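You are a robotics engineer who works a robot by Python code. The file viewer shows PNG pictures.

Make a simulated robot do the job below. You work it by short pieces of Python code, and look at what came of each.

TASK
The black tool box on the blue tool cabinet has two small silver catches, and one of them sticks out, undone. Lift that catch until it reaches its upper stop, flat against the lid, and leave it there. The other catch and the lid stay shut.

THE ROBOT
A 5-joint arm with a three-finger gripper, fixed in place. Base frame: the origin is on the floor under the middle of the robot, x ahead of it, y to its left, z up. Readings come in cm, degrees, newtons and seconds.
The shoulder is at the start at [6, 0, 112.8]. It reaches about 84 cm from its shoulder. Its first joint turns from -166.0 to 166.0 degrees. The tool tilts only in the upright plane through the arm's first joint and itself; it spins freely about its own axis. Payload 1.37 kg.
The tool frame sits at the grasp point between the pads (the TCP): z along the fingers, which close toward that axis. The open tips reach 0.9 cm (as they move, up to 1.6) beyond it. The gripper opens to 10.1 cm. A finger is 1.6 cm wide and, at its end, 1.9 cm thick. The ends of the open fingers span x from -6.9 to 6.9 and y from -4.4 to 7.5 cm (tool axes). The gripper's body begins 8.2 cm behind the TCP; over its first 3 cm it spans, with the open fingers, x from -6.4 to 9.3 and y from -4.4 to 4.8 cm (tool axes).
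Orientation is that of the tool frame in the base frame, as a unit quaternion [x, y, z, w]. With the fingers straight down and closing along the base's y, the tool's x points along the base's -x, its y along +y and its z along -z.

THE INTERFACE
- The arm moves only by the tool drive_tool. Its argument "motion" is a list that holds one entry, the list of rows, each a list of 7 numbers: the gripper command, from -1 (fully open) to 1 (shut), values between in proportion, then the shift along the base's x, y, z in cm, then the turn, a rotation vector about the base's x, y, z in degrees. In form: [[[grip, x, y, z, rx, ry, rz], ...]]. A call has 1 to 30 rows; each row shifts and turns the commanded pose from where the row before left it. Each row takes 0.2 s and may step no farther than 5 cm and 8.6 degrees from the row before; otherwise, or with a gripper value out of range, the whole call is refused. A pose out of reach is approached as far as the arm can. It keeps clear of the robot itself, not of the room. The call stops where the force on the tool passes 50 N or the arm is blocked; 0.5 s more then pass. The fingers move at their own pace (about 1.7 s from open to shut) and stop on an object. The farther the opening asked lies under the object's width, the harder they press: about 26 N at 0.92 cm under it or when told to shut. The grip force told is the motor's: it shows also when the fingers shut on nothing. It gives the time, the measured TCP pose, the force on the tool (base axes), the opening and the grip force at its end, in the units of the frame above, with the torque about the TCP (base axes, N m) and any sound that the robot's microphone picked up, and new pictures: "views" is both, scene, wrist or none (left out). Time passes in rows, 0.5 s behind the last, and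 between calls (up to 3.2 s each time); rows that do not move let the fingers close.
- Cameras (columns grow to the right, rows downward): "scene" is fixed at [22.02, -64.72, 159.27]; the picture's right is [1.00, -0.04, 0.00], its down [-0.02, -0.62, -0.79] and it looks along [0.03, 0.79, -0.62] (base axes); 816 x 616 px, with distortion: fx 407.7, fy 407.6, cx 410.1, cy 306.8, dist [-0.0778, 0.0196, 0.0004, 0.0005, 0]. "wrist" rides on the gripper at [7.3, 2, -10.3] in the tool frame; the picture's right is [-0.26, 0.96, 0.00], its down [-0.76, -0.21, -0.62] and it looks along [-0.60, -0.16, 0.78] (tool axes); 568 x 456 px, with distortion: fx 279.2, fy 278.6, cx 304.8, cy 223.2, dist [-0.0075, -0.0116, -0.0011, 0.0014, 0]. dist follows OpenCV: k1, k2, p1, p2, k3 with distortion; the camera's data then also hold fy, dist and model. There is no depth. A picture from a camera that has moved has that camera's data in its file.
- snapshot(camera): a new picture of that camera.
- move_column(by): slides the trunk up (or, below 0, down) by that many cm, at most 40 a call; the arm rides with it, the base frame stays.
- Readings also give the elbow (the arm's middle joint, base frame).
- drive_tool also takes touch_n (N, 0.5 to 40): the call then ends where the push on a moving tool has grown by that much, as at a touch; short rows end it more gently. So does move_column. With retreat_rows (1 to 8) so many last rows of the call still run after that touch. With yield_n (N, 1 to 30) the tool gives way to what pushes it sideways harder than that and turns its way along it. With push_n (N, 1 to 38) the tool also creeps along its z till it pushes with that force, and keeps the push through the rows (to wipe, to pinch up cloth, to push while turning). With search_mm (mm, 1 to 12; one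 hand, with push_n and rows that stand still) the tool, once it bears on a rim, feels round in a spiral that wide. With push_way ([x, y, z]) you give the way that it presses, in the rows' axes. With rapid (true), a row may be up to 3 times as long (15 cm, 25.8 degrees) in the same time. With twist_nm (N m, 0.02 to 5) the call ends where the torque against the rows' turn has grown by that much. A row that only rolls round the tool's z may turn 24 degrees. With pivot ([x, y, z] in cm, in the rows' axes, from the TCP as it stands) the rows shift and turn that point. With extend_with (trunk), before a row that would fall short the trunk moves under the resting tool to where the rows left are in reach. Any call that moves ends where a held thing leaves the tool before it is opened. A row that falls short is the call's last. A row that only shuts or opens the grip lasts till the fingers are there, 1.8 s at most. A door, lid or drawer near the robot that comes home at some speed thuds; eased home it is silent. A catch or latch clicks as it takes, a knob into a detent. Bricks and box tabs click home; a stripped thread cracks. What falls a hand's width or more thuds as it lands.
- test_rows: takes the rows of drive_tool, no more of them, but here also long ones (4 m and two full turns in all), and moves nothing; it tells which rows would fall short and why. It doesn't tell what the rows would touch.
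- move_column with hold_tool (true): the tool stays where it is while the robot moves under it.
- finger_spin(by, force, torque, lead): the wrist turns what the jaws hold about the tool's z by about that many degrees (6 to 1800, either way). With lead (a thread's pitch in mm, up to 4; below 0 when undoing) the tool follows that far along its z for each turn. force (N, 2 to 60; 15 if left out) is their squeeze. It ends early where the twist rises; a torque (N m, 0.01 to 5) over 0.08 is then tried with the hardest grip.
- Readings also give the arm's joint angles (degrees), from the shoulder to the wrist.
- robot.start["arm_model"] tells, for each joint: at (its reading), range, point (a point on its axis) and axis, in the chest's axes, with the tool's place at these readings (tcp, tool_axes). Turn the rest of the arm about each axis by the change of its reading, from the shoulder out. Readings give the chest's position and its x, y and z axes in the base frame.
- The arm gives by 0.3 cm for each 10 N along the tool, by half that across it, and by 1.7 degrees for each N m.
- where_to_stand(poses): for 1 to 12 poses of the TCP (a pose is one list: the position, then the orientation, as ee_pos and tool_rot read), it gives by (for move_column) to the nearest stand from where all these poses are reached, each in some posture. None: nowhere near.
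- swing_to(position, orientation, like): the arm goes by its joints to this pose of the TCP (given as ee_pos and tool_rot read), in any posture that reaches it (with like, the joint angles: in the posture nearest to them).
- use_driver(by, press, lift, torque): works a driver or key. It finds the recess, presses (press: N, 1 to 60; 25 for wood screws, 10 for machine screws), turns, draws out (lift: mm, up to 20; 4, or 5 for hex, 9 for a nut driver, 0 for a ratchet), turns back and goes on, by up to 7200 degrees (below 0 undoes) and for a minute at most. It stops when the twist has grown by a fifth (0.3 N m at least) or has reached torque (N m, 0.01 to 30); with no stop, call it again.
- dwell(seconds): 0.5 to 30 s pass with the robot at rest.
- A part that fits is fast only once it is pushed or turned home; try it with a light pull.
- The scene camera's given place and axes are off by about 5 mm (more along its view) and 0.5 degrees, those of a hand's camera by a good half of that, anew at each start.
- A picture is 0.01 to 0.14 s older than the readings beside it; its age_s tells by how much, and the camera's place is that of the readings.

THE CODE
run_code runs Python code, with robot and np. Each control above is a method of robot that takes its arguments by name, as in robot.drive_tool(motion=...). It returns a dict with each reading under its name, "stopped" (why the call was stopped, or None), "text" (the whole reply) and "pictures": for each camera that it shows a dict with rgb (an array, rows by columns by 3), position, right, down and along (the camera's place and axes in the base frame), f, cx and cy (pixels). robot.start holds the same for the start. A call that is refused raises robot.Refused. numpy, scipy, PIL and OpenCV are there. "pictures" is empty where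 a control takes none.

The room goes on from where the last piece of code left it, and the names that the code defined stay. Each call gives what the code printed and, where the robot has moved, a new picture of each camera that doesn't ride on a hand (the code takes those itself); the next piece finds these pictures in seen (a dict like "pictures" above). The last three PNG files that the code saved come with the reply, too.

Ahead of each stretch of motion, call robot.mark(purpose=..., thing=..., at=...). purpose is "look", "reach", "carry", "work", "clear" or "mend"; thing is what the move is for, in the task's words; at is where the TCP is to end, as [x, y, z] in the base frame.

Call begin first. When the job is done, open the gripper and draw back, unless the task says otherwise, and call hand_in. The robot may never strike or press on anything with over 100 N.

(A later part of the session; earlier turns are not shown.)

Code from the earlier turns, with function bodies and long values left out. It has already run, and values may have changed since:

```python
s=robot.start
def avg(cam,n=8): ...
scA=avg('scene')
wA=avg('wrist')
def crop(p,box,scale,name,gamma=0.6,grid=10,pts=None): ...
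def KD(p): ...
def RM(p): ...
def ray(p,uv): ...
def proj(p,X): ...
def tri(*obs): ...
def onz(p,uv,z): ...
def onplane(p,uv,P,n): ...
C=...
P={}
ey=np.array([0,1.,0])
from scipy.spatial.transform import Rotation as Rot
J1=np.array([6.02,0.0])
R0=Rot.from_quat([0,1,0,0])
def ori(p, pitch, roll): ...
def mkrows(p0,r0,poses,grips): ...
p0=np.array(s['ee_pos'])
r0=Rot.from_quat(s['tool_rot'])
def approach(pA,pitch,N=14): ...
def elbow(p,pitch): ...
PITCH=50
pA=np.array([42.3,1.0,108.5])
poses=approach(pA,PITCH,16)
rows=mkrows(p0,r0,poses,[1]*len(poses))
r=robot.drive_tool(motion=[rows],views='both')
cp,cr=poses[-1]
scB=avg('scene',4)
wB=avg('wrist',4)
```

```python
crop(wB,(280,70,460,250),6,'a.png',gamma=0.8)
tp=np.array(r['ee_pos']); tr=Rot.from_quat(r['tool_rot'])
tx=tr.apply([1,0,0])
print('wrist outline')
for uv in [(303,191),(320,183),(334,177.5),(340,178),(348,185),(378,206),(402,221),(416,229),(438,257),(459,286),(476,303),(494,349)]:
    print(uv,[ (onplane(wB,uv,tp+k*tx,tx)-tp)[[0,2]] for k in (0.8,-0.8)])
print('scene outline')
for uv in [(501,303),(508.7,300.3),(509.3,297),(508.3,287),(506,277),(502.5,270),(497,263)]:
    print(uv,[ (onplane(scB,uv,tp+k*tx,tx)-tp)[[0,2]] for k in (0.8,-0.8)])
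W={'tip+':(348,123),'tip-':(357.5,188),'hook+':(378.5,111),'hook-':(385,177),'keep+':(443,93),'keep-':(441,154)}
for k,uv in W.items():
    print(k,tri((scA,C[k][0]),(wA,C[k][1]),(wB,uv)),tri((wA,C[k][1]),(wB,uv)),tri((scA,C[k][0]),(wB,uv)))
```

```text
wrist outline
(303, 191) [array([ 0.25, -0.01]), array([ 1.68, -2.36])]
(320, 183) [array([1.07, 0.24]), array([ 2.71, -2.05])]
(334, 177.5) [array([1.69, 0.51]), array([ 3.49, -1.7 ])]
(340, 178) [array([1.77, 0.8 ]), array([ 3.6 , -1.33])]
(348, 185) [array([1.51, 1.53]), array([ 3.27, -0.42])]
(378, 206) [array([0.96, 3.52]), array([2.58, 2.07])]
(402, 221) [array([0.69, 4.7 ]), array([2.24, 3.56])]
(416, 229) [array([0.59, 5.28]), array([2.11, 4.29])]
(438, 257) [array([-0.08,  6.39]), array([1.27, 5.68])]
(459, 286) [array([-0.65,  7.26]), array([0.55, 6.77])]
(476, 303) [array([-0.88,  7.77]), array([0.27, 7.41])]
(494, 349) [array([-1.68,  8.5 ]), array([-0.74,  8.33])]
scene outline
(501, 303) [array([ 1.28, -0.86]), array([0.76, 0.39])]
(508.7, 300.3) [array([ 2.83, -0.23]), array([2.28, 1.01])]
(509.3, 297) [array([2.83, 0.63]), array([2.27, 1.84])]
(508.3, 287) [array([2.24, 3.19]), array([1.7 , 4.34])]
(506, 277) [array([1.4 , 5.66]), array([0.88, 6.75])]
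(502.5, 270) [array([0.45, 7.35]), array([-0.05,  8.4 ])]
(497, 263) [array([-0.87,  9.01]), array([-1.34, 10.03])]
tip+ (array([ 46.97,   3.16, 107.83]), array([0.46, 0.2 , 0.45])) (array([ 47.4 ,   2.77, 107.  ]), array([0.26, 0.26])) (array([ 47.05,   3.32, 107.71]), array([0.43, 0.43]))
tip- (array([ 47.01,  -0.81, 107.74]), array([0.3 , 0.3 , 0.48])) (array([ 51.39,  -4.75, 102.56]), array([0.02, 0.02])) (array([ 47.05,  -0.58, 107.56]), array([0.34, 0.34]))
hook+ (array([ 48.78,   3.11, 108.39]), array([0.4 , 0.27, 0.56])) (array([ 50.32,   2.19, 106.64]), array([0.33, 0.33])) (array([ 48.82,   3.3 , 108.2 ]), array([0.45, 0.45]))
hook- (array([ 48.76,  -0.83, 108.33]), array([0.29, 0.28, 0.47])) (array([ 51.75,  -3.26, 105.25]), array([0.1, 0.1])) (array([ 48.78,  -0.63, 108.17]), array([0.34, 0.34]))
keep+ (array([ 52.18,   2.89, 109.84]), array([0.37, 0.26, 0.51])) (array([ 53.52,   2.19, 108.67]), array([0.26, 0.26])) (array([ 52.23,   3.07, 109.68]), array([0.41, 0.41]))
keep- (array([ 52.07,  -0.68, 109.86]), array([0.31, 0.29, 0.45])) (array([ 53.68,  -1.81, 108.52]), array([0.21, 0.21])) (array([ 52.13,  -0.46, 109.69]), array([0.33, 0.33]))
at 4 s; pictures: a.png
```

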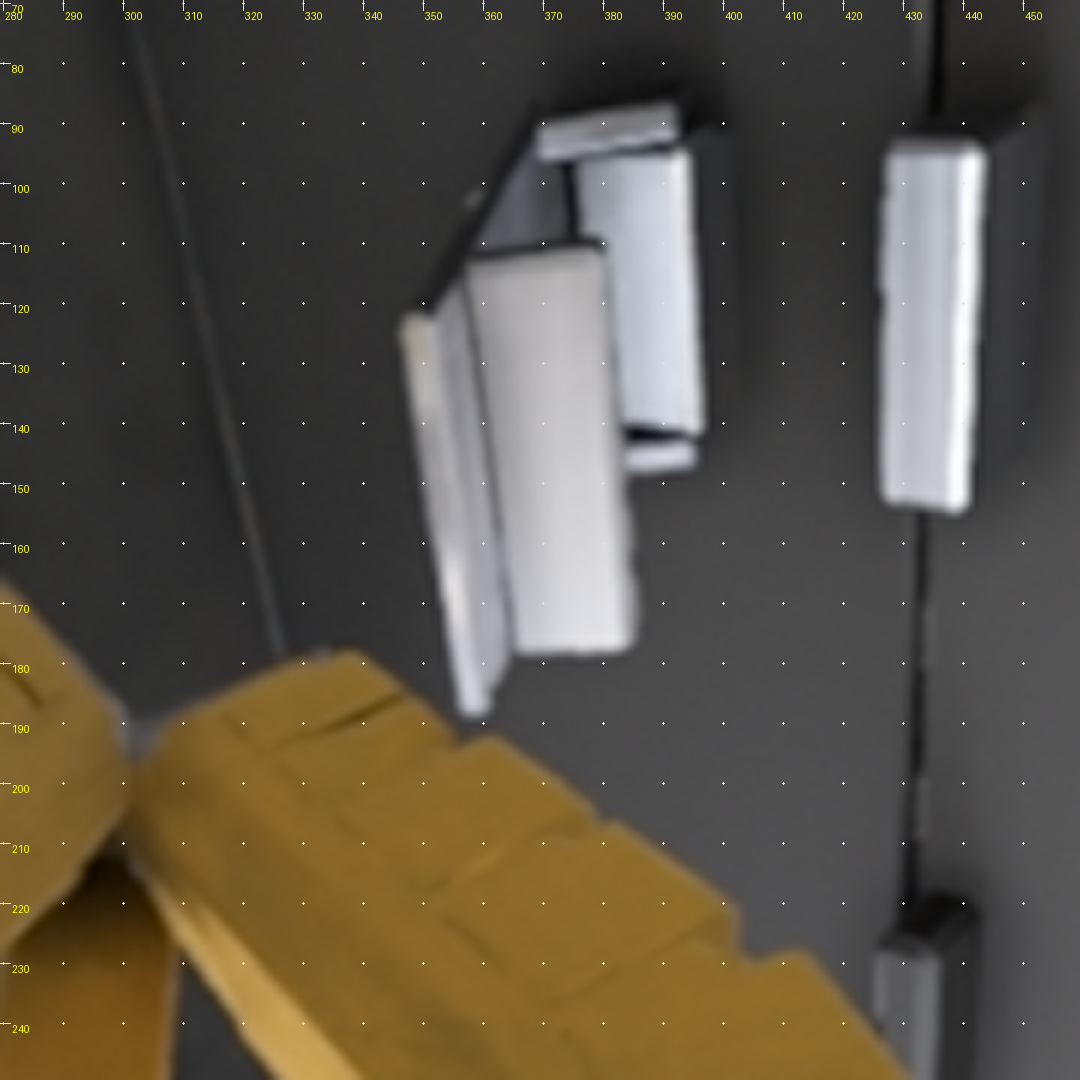

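```python
from scipy.optimize import least_squares
def pert(p,d):
    q=dict(p); M=RM(p); q['position']=np.array(p['position'])+M.T@d[:3]
    M2=Rot.from_rotvec(d[3:],degrees=True).as_matrix().T@M
    q['right'],q['down'],q['along']=M2; return q
W.update({'ear+top':(392,87),'ear+low':(369,90),'ear-top':(395,147)})
keys=list(C)
tz=tr.apply([0,0,1]); ty=tr.apply([0,1,0])
def linedist(p,A,B,uv):
    a,b=proj(p,[A,B]); d=(b-a)/np.linalg.norm(b-a); v=np.array(uv)-a; return d[0]*v[1]-d[1]*v[0]
def res(x):
    S=pert(scA,x[:6]);A=pert(wA,x[6:12]);B=pert(wB,x[6:12]);X=x[15:].reshape(-1,3)
    o=list(x[:6]/np.array([.4,.4,.7,.4,.4,.4]))+list(x[6:12]/np.array([.25,.25,.35,.25,.25,.25]))
    for k,Xk in zip(keys,X):
        sg=1.5 if k in('cab','lidtop+') or 'ear' in k else .7
        o+=list((proj(S,Xk)[0]-C[k][0])/sg)+list((proj(A,Xk)[0]-C[k][1])/sg)
        if k in W:o+=list((proj(B,Xk)[0]-W[k])/(2*sg))
    # tool axis in scene pictures
    o+=[linedist(S,p0+[0,0,8],p0+[0,0,16],(438.8,97))/.7,linedist(S,p0+[0,0,8],p0+[0,0,16],(437.7,124))/.7]
    o+=[linedist(S,tp,tp-16*tz,(455.5,255))/1.0]
    F=tp+x[12]*tz
    o+=list((proj(S,F)[0]-(500,302.3))/1.0)+list((proj(B,F)[0]-(302,198))/4)
    return np.array(o)
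x0=np.r_[np.zeros(12),1,0,0,np.concatenate([P[k] for k in keys])]
sol=least_squares(res,x0); x=sol.x
print(x[:13],sol.cost,sol.fun[-7:])
Q=dict(zip(keys,x[15:].reshape(-1,3)))
for k in keys: print(k,Q[k])
dS,dW=x[:6],x[6:12]
S=pert(scB,dS);B=pert(wB,dW)
for uv in [(334,177.5),(340,178),(362,192),(381,206),(402,221)]: print('w',(onplane(B,uv,tp+.7*tx,tx)-tp)[[0,2]])
for uv in [(508.7,300.3),(509.3,297),(508.3,287),(506,277)]: print('s',(onplane(S,uv,tp-.7*tx,tx)-tp)[[0,2]])
ym=Q['tip-'][1]
for k,uv in [('tip',(521,309.5)),('bot',(544.5,320.5)),('ear back bot',(549.5,316))]: print(k,onplane(S,uv,np.array([0,ym,0]),ey))
sm=onz(S,(613.5,426.5),Q['seam+'][2]); print('seam-',sm)
yy=sm[1]+Q['seam+'][1]-Q['tip+'][1]
for k,uv in [('top-',(590,378.7)),('bot-',(578,405.3))]: print(k,onplane(S,uv,np.array([0,yy,0]),ey))
```

```text
[-0.08  0.18 -0.2  -0.32 -0.04 -0.14  0.23 -0.08  0.06  0.24  0.24  0.09
  1.13] 6.164145057644645 [ 0.19  0.1  -0.31 -0.31  0.31 -1.1  -0.01]
lidtop+ [ 53.73   9.86 113.66]
seam+ [ 53.81   9.89 108.23]
tip+ [ 47.23   3.17 107.33]
tip- [ 47.27  -0.82 107.28]
hook+ [ 49.04   3.14 107.9 ]
hook- [ 49.02  -0.82 107.92]
keep+ [ 52.41   2.94 109.46]
keep- [ 52.3   -0.62 109.53]
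cab [47.43 23.66 97.23]
ear+top [ 52.72   3.11 106.01]
ear+low [ 52.     3.14 104.76]
ear-top [ 52.78  -0.84 105.96]
ear-low [ 52.13  -0.79 104.64]
w [2.1  0.48]
w [2.18 0.78]
w [1.77 2.4 ]
w [1.39 3.63]
w [1.06 4.74]
s [2.32 0.2 ]
s [2.32 1.04]
s [1.73 3.57]
s [0.9  6.01]
tip [ 47.11  -0.82 107.13]
bot [ 52.72  -0.82 104.  ]
ear back bot [ 53.54  -0.82 105.21]
seam- [ 53.74 -30.46 108.23]
top- [ 51.67 -23.74 111.48]
bot- [ 51.52 -23.74 104.89]
at 4 s; pictures: none, as the robot has not moved
```

```python
H=np.array([52.85,105.2]); T0=np.array([47.12,107.15]); Qo=np.array([1.87,2.06]); Y=1.05
def tip(a):
    a=np.radians(a); v=T0-H
    return H+np.array([v[0]*np.cos(a)+v[1]*np.sin(a),-v[0]*np.sin(a)+v[1]*np.cos(a)])
def P3(xz): return np.array([xz[0],Y,xz[1]])
reach=[P3(q) for q in [(42.65,107.8),(43.15,106.75),(43.65,105.7),(44.1,105.0),(44.55,104.75)]]
work=[P3((44.95,104.85))]+[P3(tip(a)-Qo) for a in np.arange(0,48.1,4)]
print(np.array(work),tip(60))
pr=[(p,ori(p,PITCH,90)) for p in reach]; pw=[(p,ori(p,PITCH,90)) for p in work]
t=robot.test_rows(motion=[mkrows(cp,cr,pr+pw,[1]*30)])['text']; print(t)
if 'every row' in t:
    robot.mark(purpose='reach',thing='the undone catch of the tool box',at=list(map(float,reach[-1])))
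    r=robot.drive_tool(motion=[mkrows(cp,cr,pr,[1]*30)],views='both'); print(r['text']); cp,cr=pr[-1]
    crop(r['pictures']['scene'],(470,250,580,350),9,'c.png')
    if not r['stopped'] and np.linalg.norm(r['ft_force'])<3:
        robot.mark(purpose='work',thing='the undone catch of the tool box',at=list(map(float,work[-1])))
        r=robot.drive_tool(motion=[mkrows(cp,cr,pw,[1]*30)],touch_n=8,views='both'); print(r['text']); cp,cr=pw[-1]
        crop(r['pictures']['scene'],(470,250,580,350),9,'a.png')
        crop(r['pictures']['wrist'],(0,0,568,456),2,'b.png',gamma=0.8,grid=50)
```

```text
[[ 44.95   1.05 104.85]
 [ 45.25   1.05 105.09]
 [ 45.4    1.05 105.48]
 [ 45.58   1.05 105.87]
 [ 45.78   1.05 106.24]
 [ 46.01   1.05 106.59]
 [ 46.26   1.05 106.93]
 [ 46.54   1.05 107.25]
 [ 46.84   1.05 107.55]
 [ 47.15   1.05 107.83]
 [ 47.49   1.05 108.09]
 [ 47.84   1.05 108.32]
 [ 48.21   1.05 108.52]
 [ 48.6    1.05 108.7 ]] [ 51.67 111.14]
every row is in reach
t: 6.3
ee_pos: [44.34, 0.94, 104.75]
tool_rot: [0.654, 0.674, 0.245, 0.242]
ft_force: [-0.6, 0.4, -0.2]
wrist_torque: [0.03, 0.0, -0.01]
finger_gap: 0.0
gripper_force: 22.4
joint angles: [-1.3, 10.4, 0.0, 145.9, 0.0, -16.6, 89.7]
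elbow: [15.56, -0.21, 144.97]
joints allow a turn about the tool's z of: [80.0, -260.0]
trunk travel left (down, up): [-52.7, 6.3]
chest position: [-0.02, 0.07, 112.79]
chest axes: [[1.0, 0.0, 0.0005], [0.0, 1.0, -0.0007], [-0.0005, 0.0007, 1.0]]
t: 9.6
ee_pos: [48.51, 0.87, 108.66]
tool_rot: [0.654, 0.673, 0.244, 0.242]
ft_force: [-0.2, -0.4, 0.4]
wrist_torque: [0.0, -0.02, 0.02]
finger_gap: 0.0
gripper_force: 22.4
joint angles: [-1.2, 9.1, 0.0, 133.9, 0.0, -3.2, 89.6]
elbow: [14.77, -0.01, 145.92]
joints allow a turn about the tool's z of: [80.0, -260.0]
trunk travel left (down, up): [-52.7, 6.3]
chest position: [-0.01, 0.07, 112.79]
chest axes: [[1.0, 0.0, 0.0004], [0.0, 1.0, -0.0007], [-0.0004, 0.0007, 1.0]]
heard: click
at 10 s; pictures: scene, c.png, a.png, b.png
```

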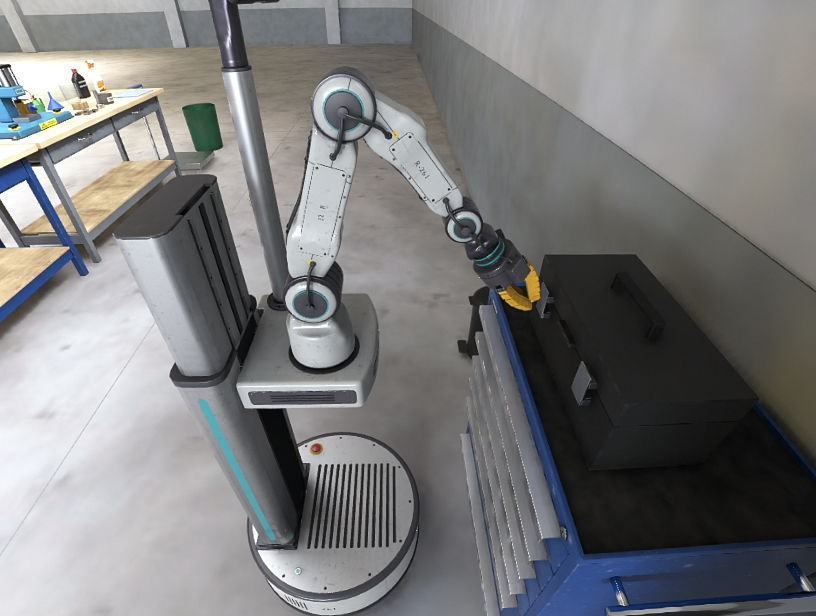

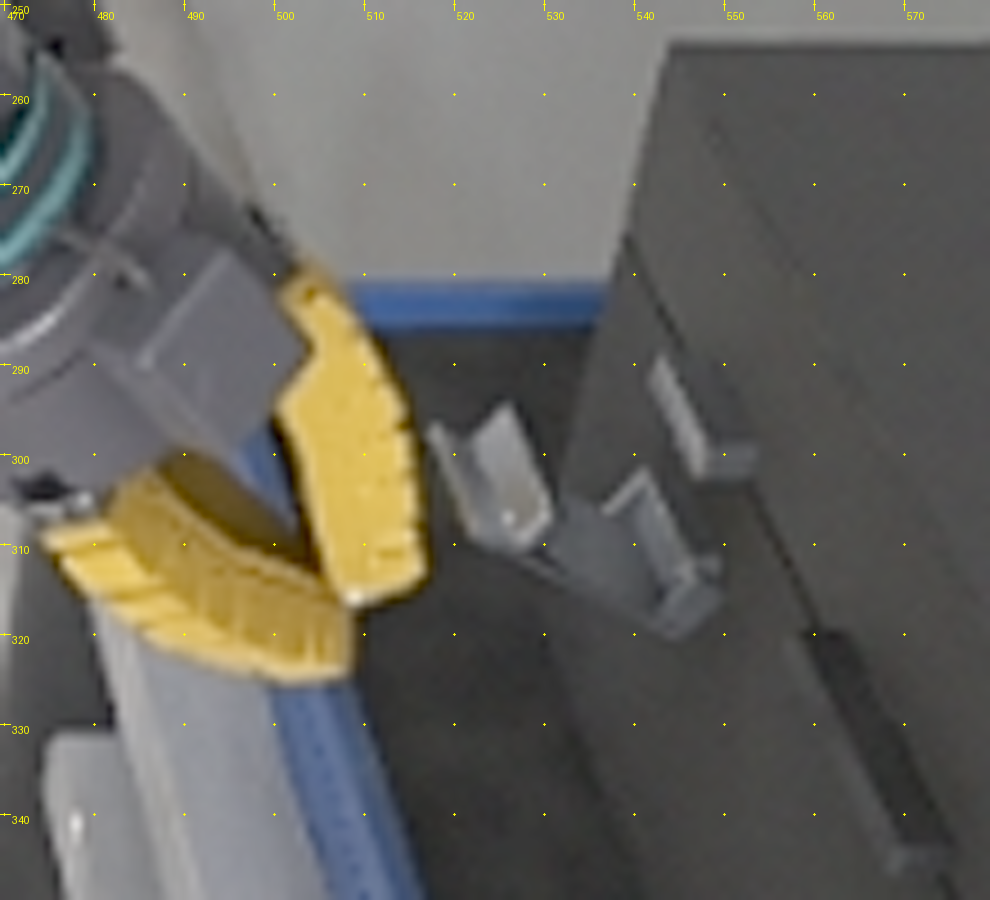

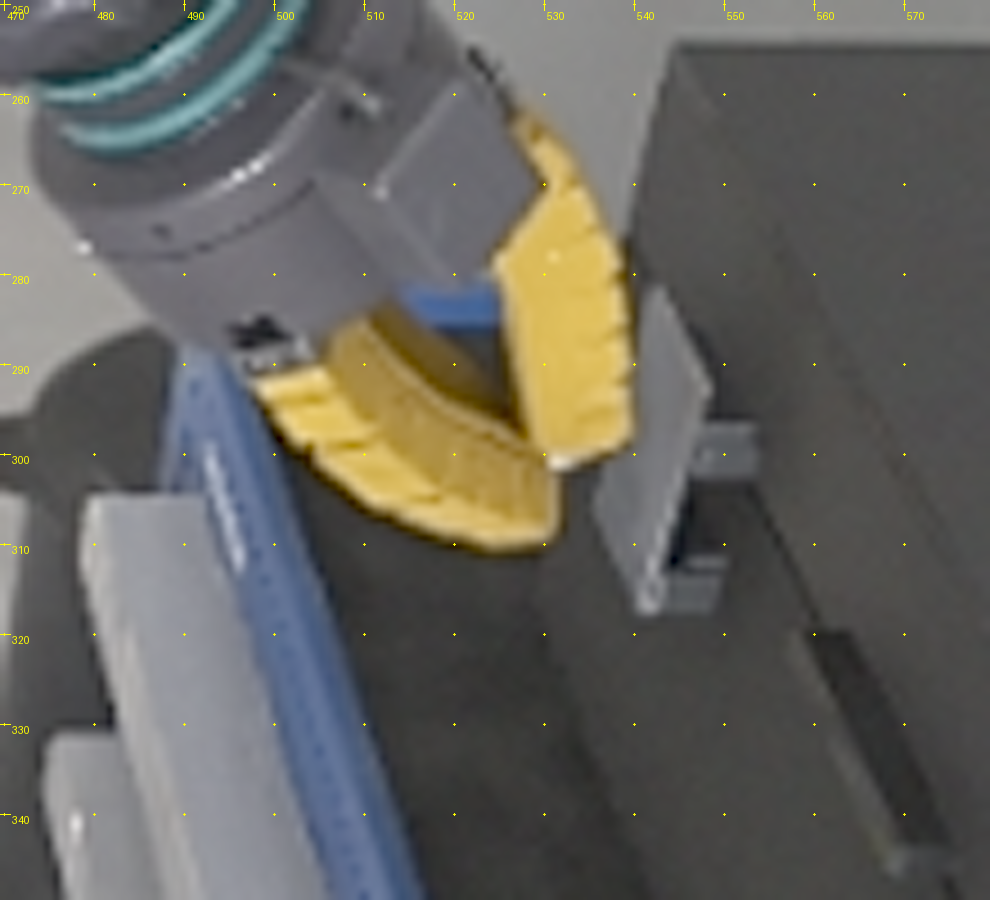

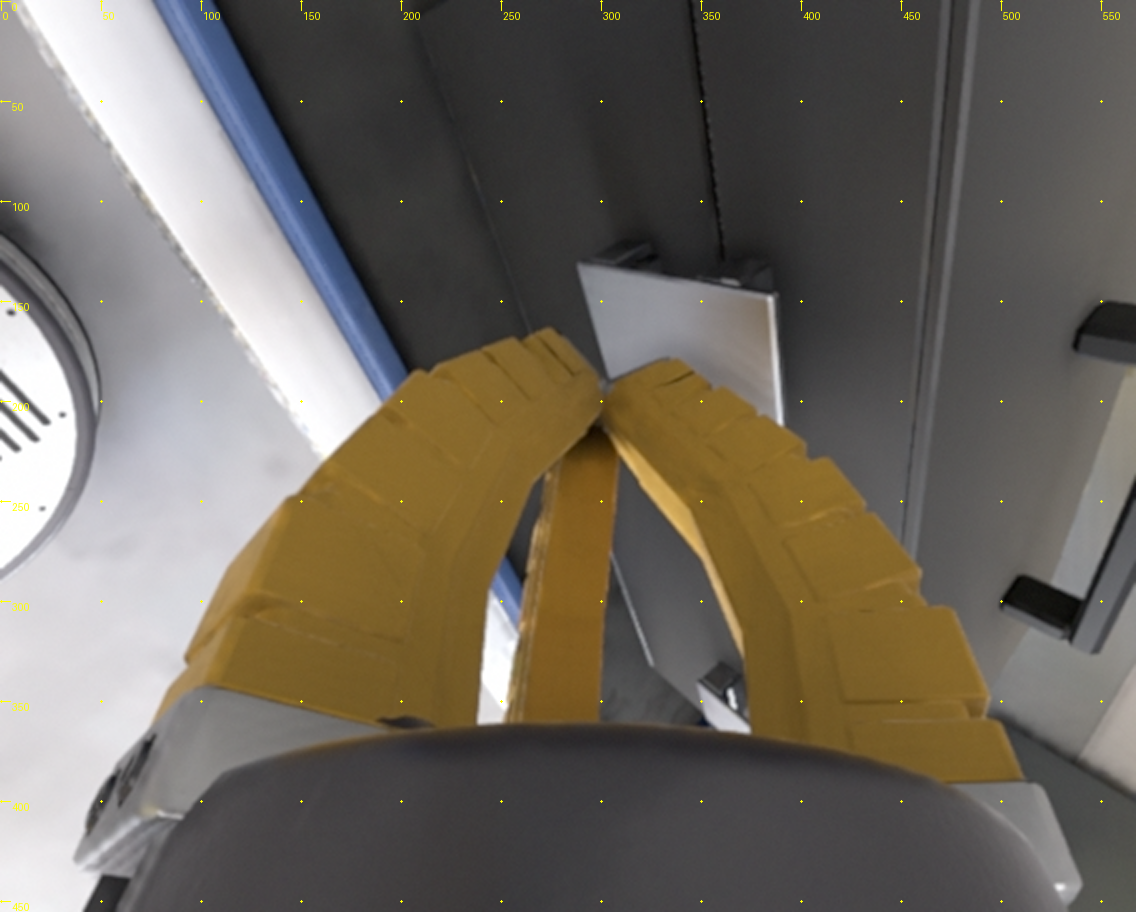

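```python
scC=avg('scene',8); wC=avg('wrist',4)
S=pert(scC,dS);Cc=pert(wC,dW)
for k,uv,y in [('top-',(547.8,292.8),-.82),('bot-',(540.6,317.5),-.82),('top+',(542,281.3),3.17),('bot+',(535.6,306),3.17)]: print(k,onplane(S,uv,np.array([0,y,0]),ey))
for k,uv in [('top+',(386,146.5)),('bot+',(288.5,131.5))]: print('w',k,onplane(Cc,uv,np.array([0,3.17,0]),ey))
crop(scC,(520,270,570,330),18,'a.png')
crop(wC,(275,105,405,225),8,'b.png',gamma=0.7)
d=np.abs(scC['rgb']-scA['rgb']*scC['rgb'][:,650:].mean()/scA['rgb'][:,650:].mean())
crop({'rgb':d*6},(480,230,816,500),3,'c.png',gamma=1,grid=0)
```

```text
top- [ 51.87  -0.82 111.29]
bot- [ 51.7   -0.82 104.85]
top+ [ 51.86   3.17 111.32]
bot+ [ 51.77   3.17 104.78]
w top+ [ 52.03   3.17 111.25]
w bot+ [ 51.81   3.17 104.87]
at 10 s; pictures: a.png, b.png, c.png
```

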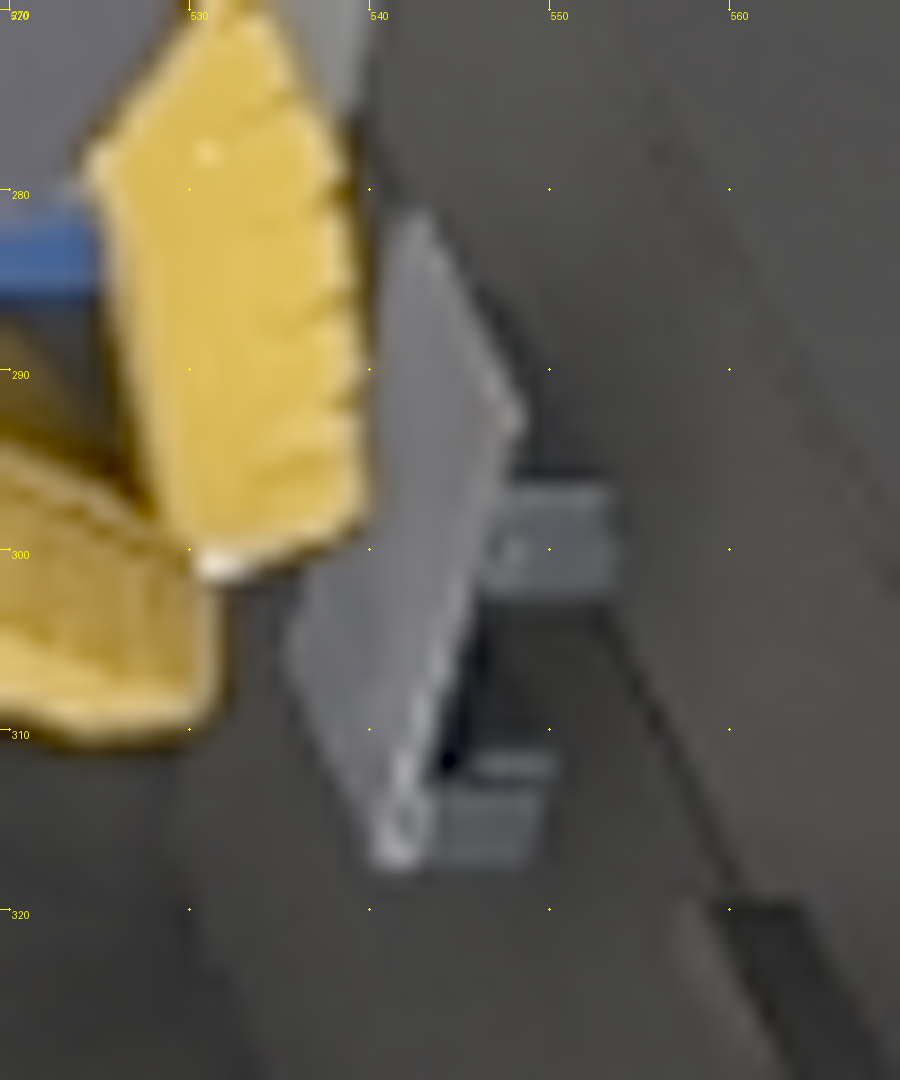

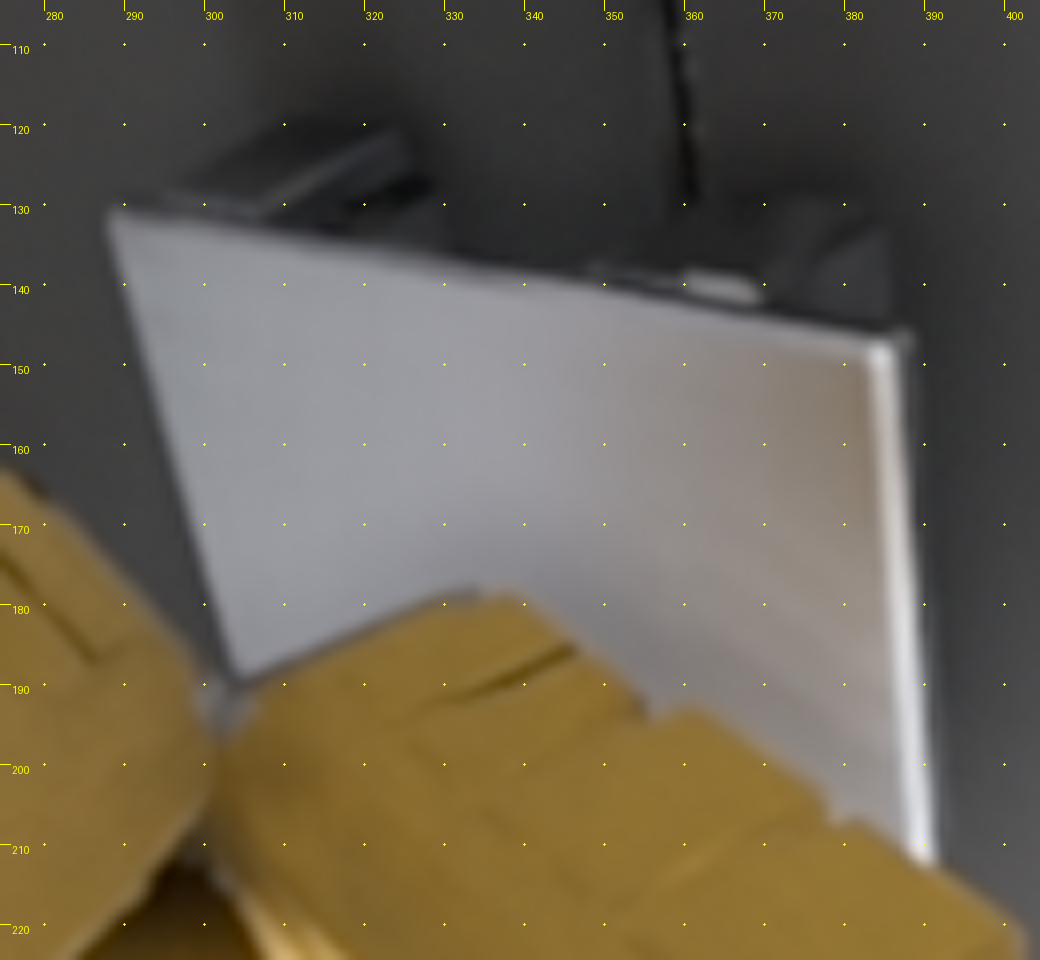

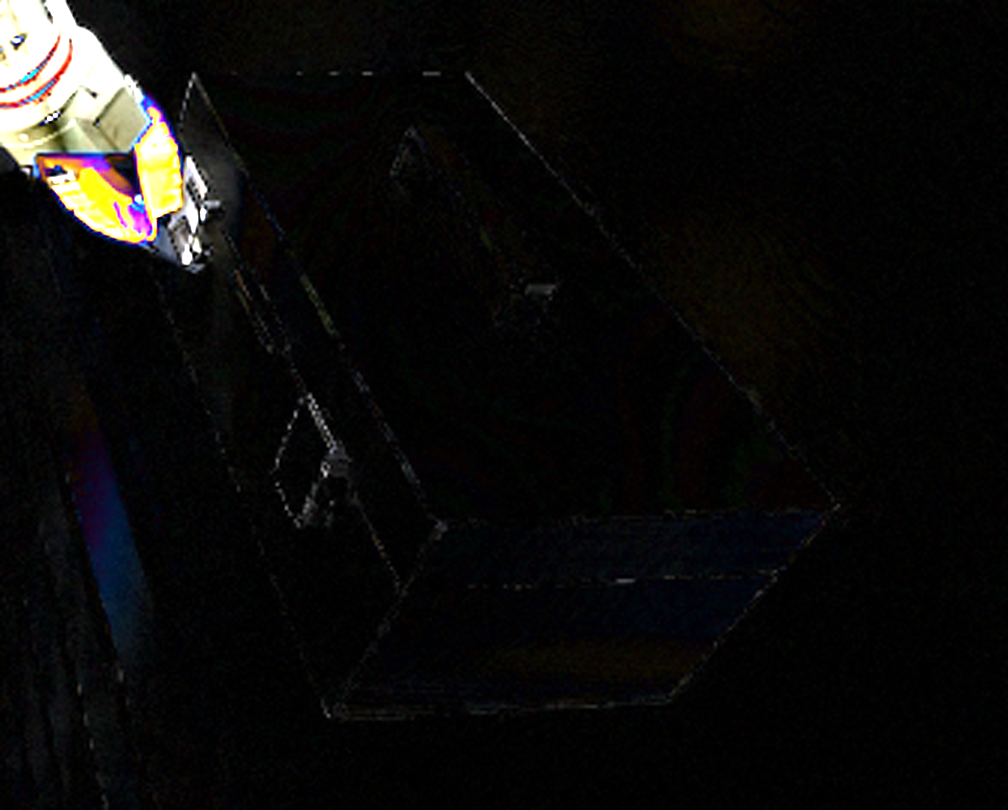

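```python
pE=np.array([39.5,1.05,118.0]); N=11; poses=[];gr=[]
for i in range(1,N+1):
    u=i/N; t=0.6*u+0.4*(3*u*u-2*u**3); p=cp+(pE-cp)*t
    poses.append((p,ori(p,PITCH,90))); gr.append(float(np.clip(1-2*(i-2)/8,-1,1)))
rows=mkrows(cp,cr,poses,gr)
t=robot.test_rows(motion=[rows])['text']; print(t)
if 'every row' in t:
    robot.mark(purpose='clear',thing='the catch of the tool box',at=list(map(float,pE)))
    r=robot.drive_tool(motion=[rows],views='both'); print(r['text']); cp,cr=poses[-1]
    scD=avg('scene',4); wD=avg('wrist',2)
    crop(scD,(490,240,640,430),6,'a.png',pts=[(547.8,292.8),(540.6,317.5),(542,281.3),(535.6,306),(590,378.7),(578,405.3)],grid=0)
    crop(wD,(0,0,568,456),2,'b.png',gamma=0.8,grid=0)
```

```text
every row is in reach
t: 12.3
ee_pos: [39.27, 1.02, 117.89]
tool_rot: [0.653, 0.675, 0.246, 0.241]
ft_force: [-0.6, -0.5, 0.4]
wrist_torque: [-0.01, 0.02, -0.01]
finger_gap: 9.85
gripper_force: 0.1
joint angles: [-1.6, -16.4, 0.0, 137.0, 0.0, 19.2, 89.7]
elbow: [-0.24, -0.21, 146.25]
joints allow a turn about the tool's z of: [80.0, -260.0]
trunk travel left (down, up): [-52.7, 6.3]
chest position: [-0.06, 0.07, 112.79]
chest axes: [[1.0, 0.0, 0.0008], [0.0, 1.0, -0.0007], [-0.0008, 0.0007, 1.0]]
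at 12 s; pictures: scene, a.png, b.png
```

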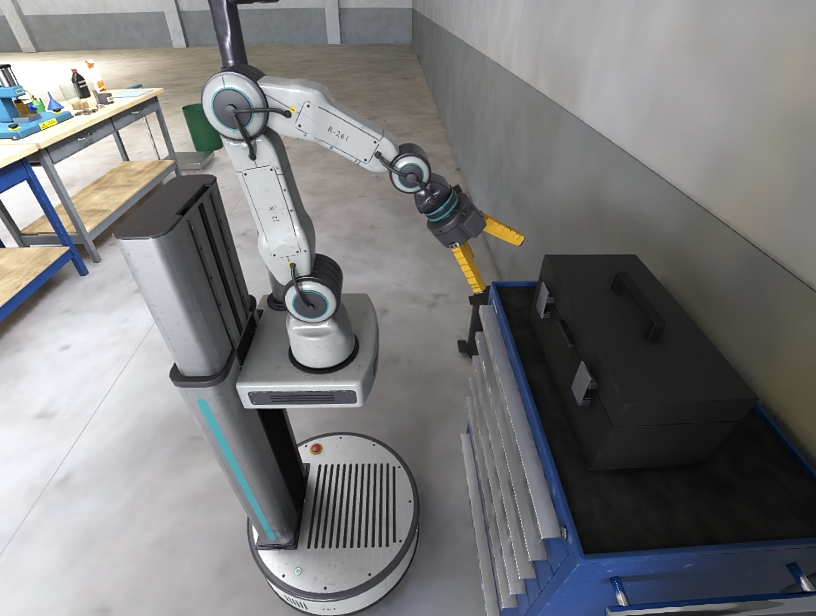

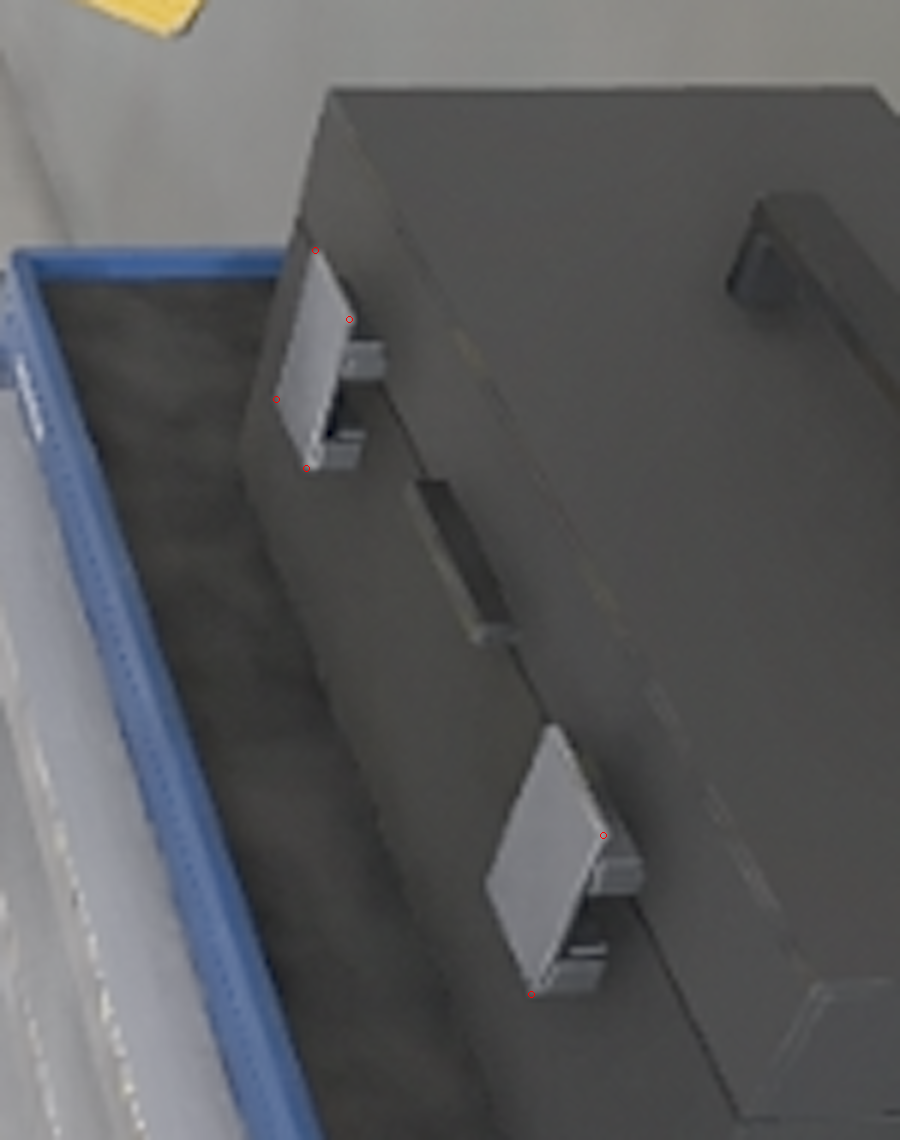

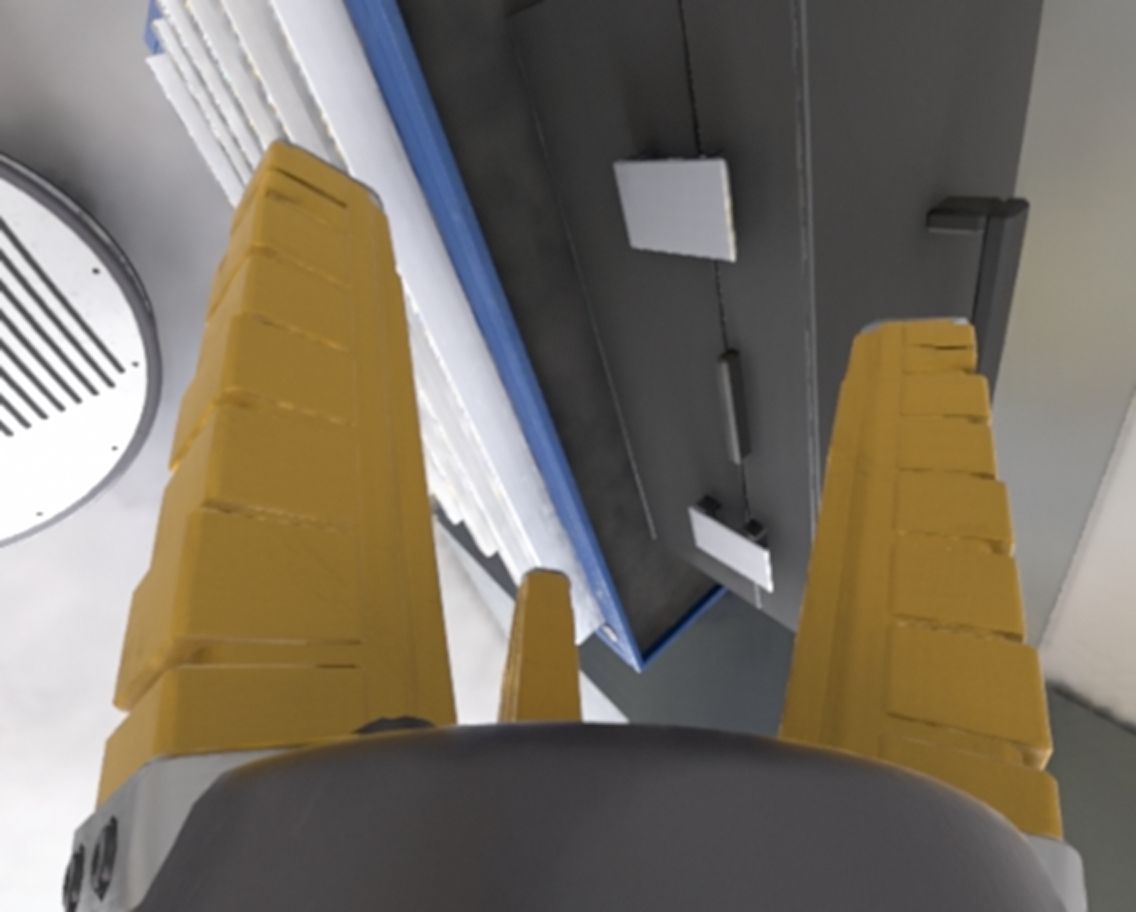

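Request:
hand_in()

```text
Handed in.
```

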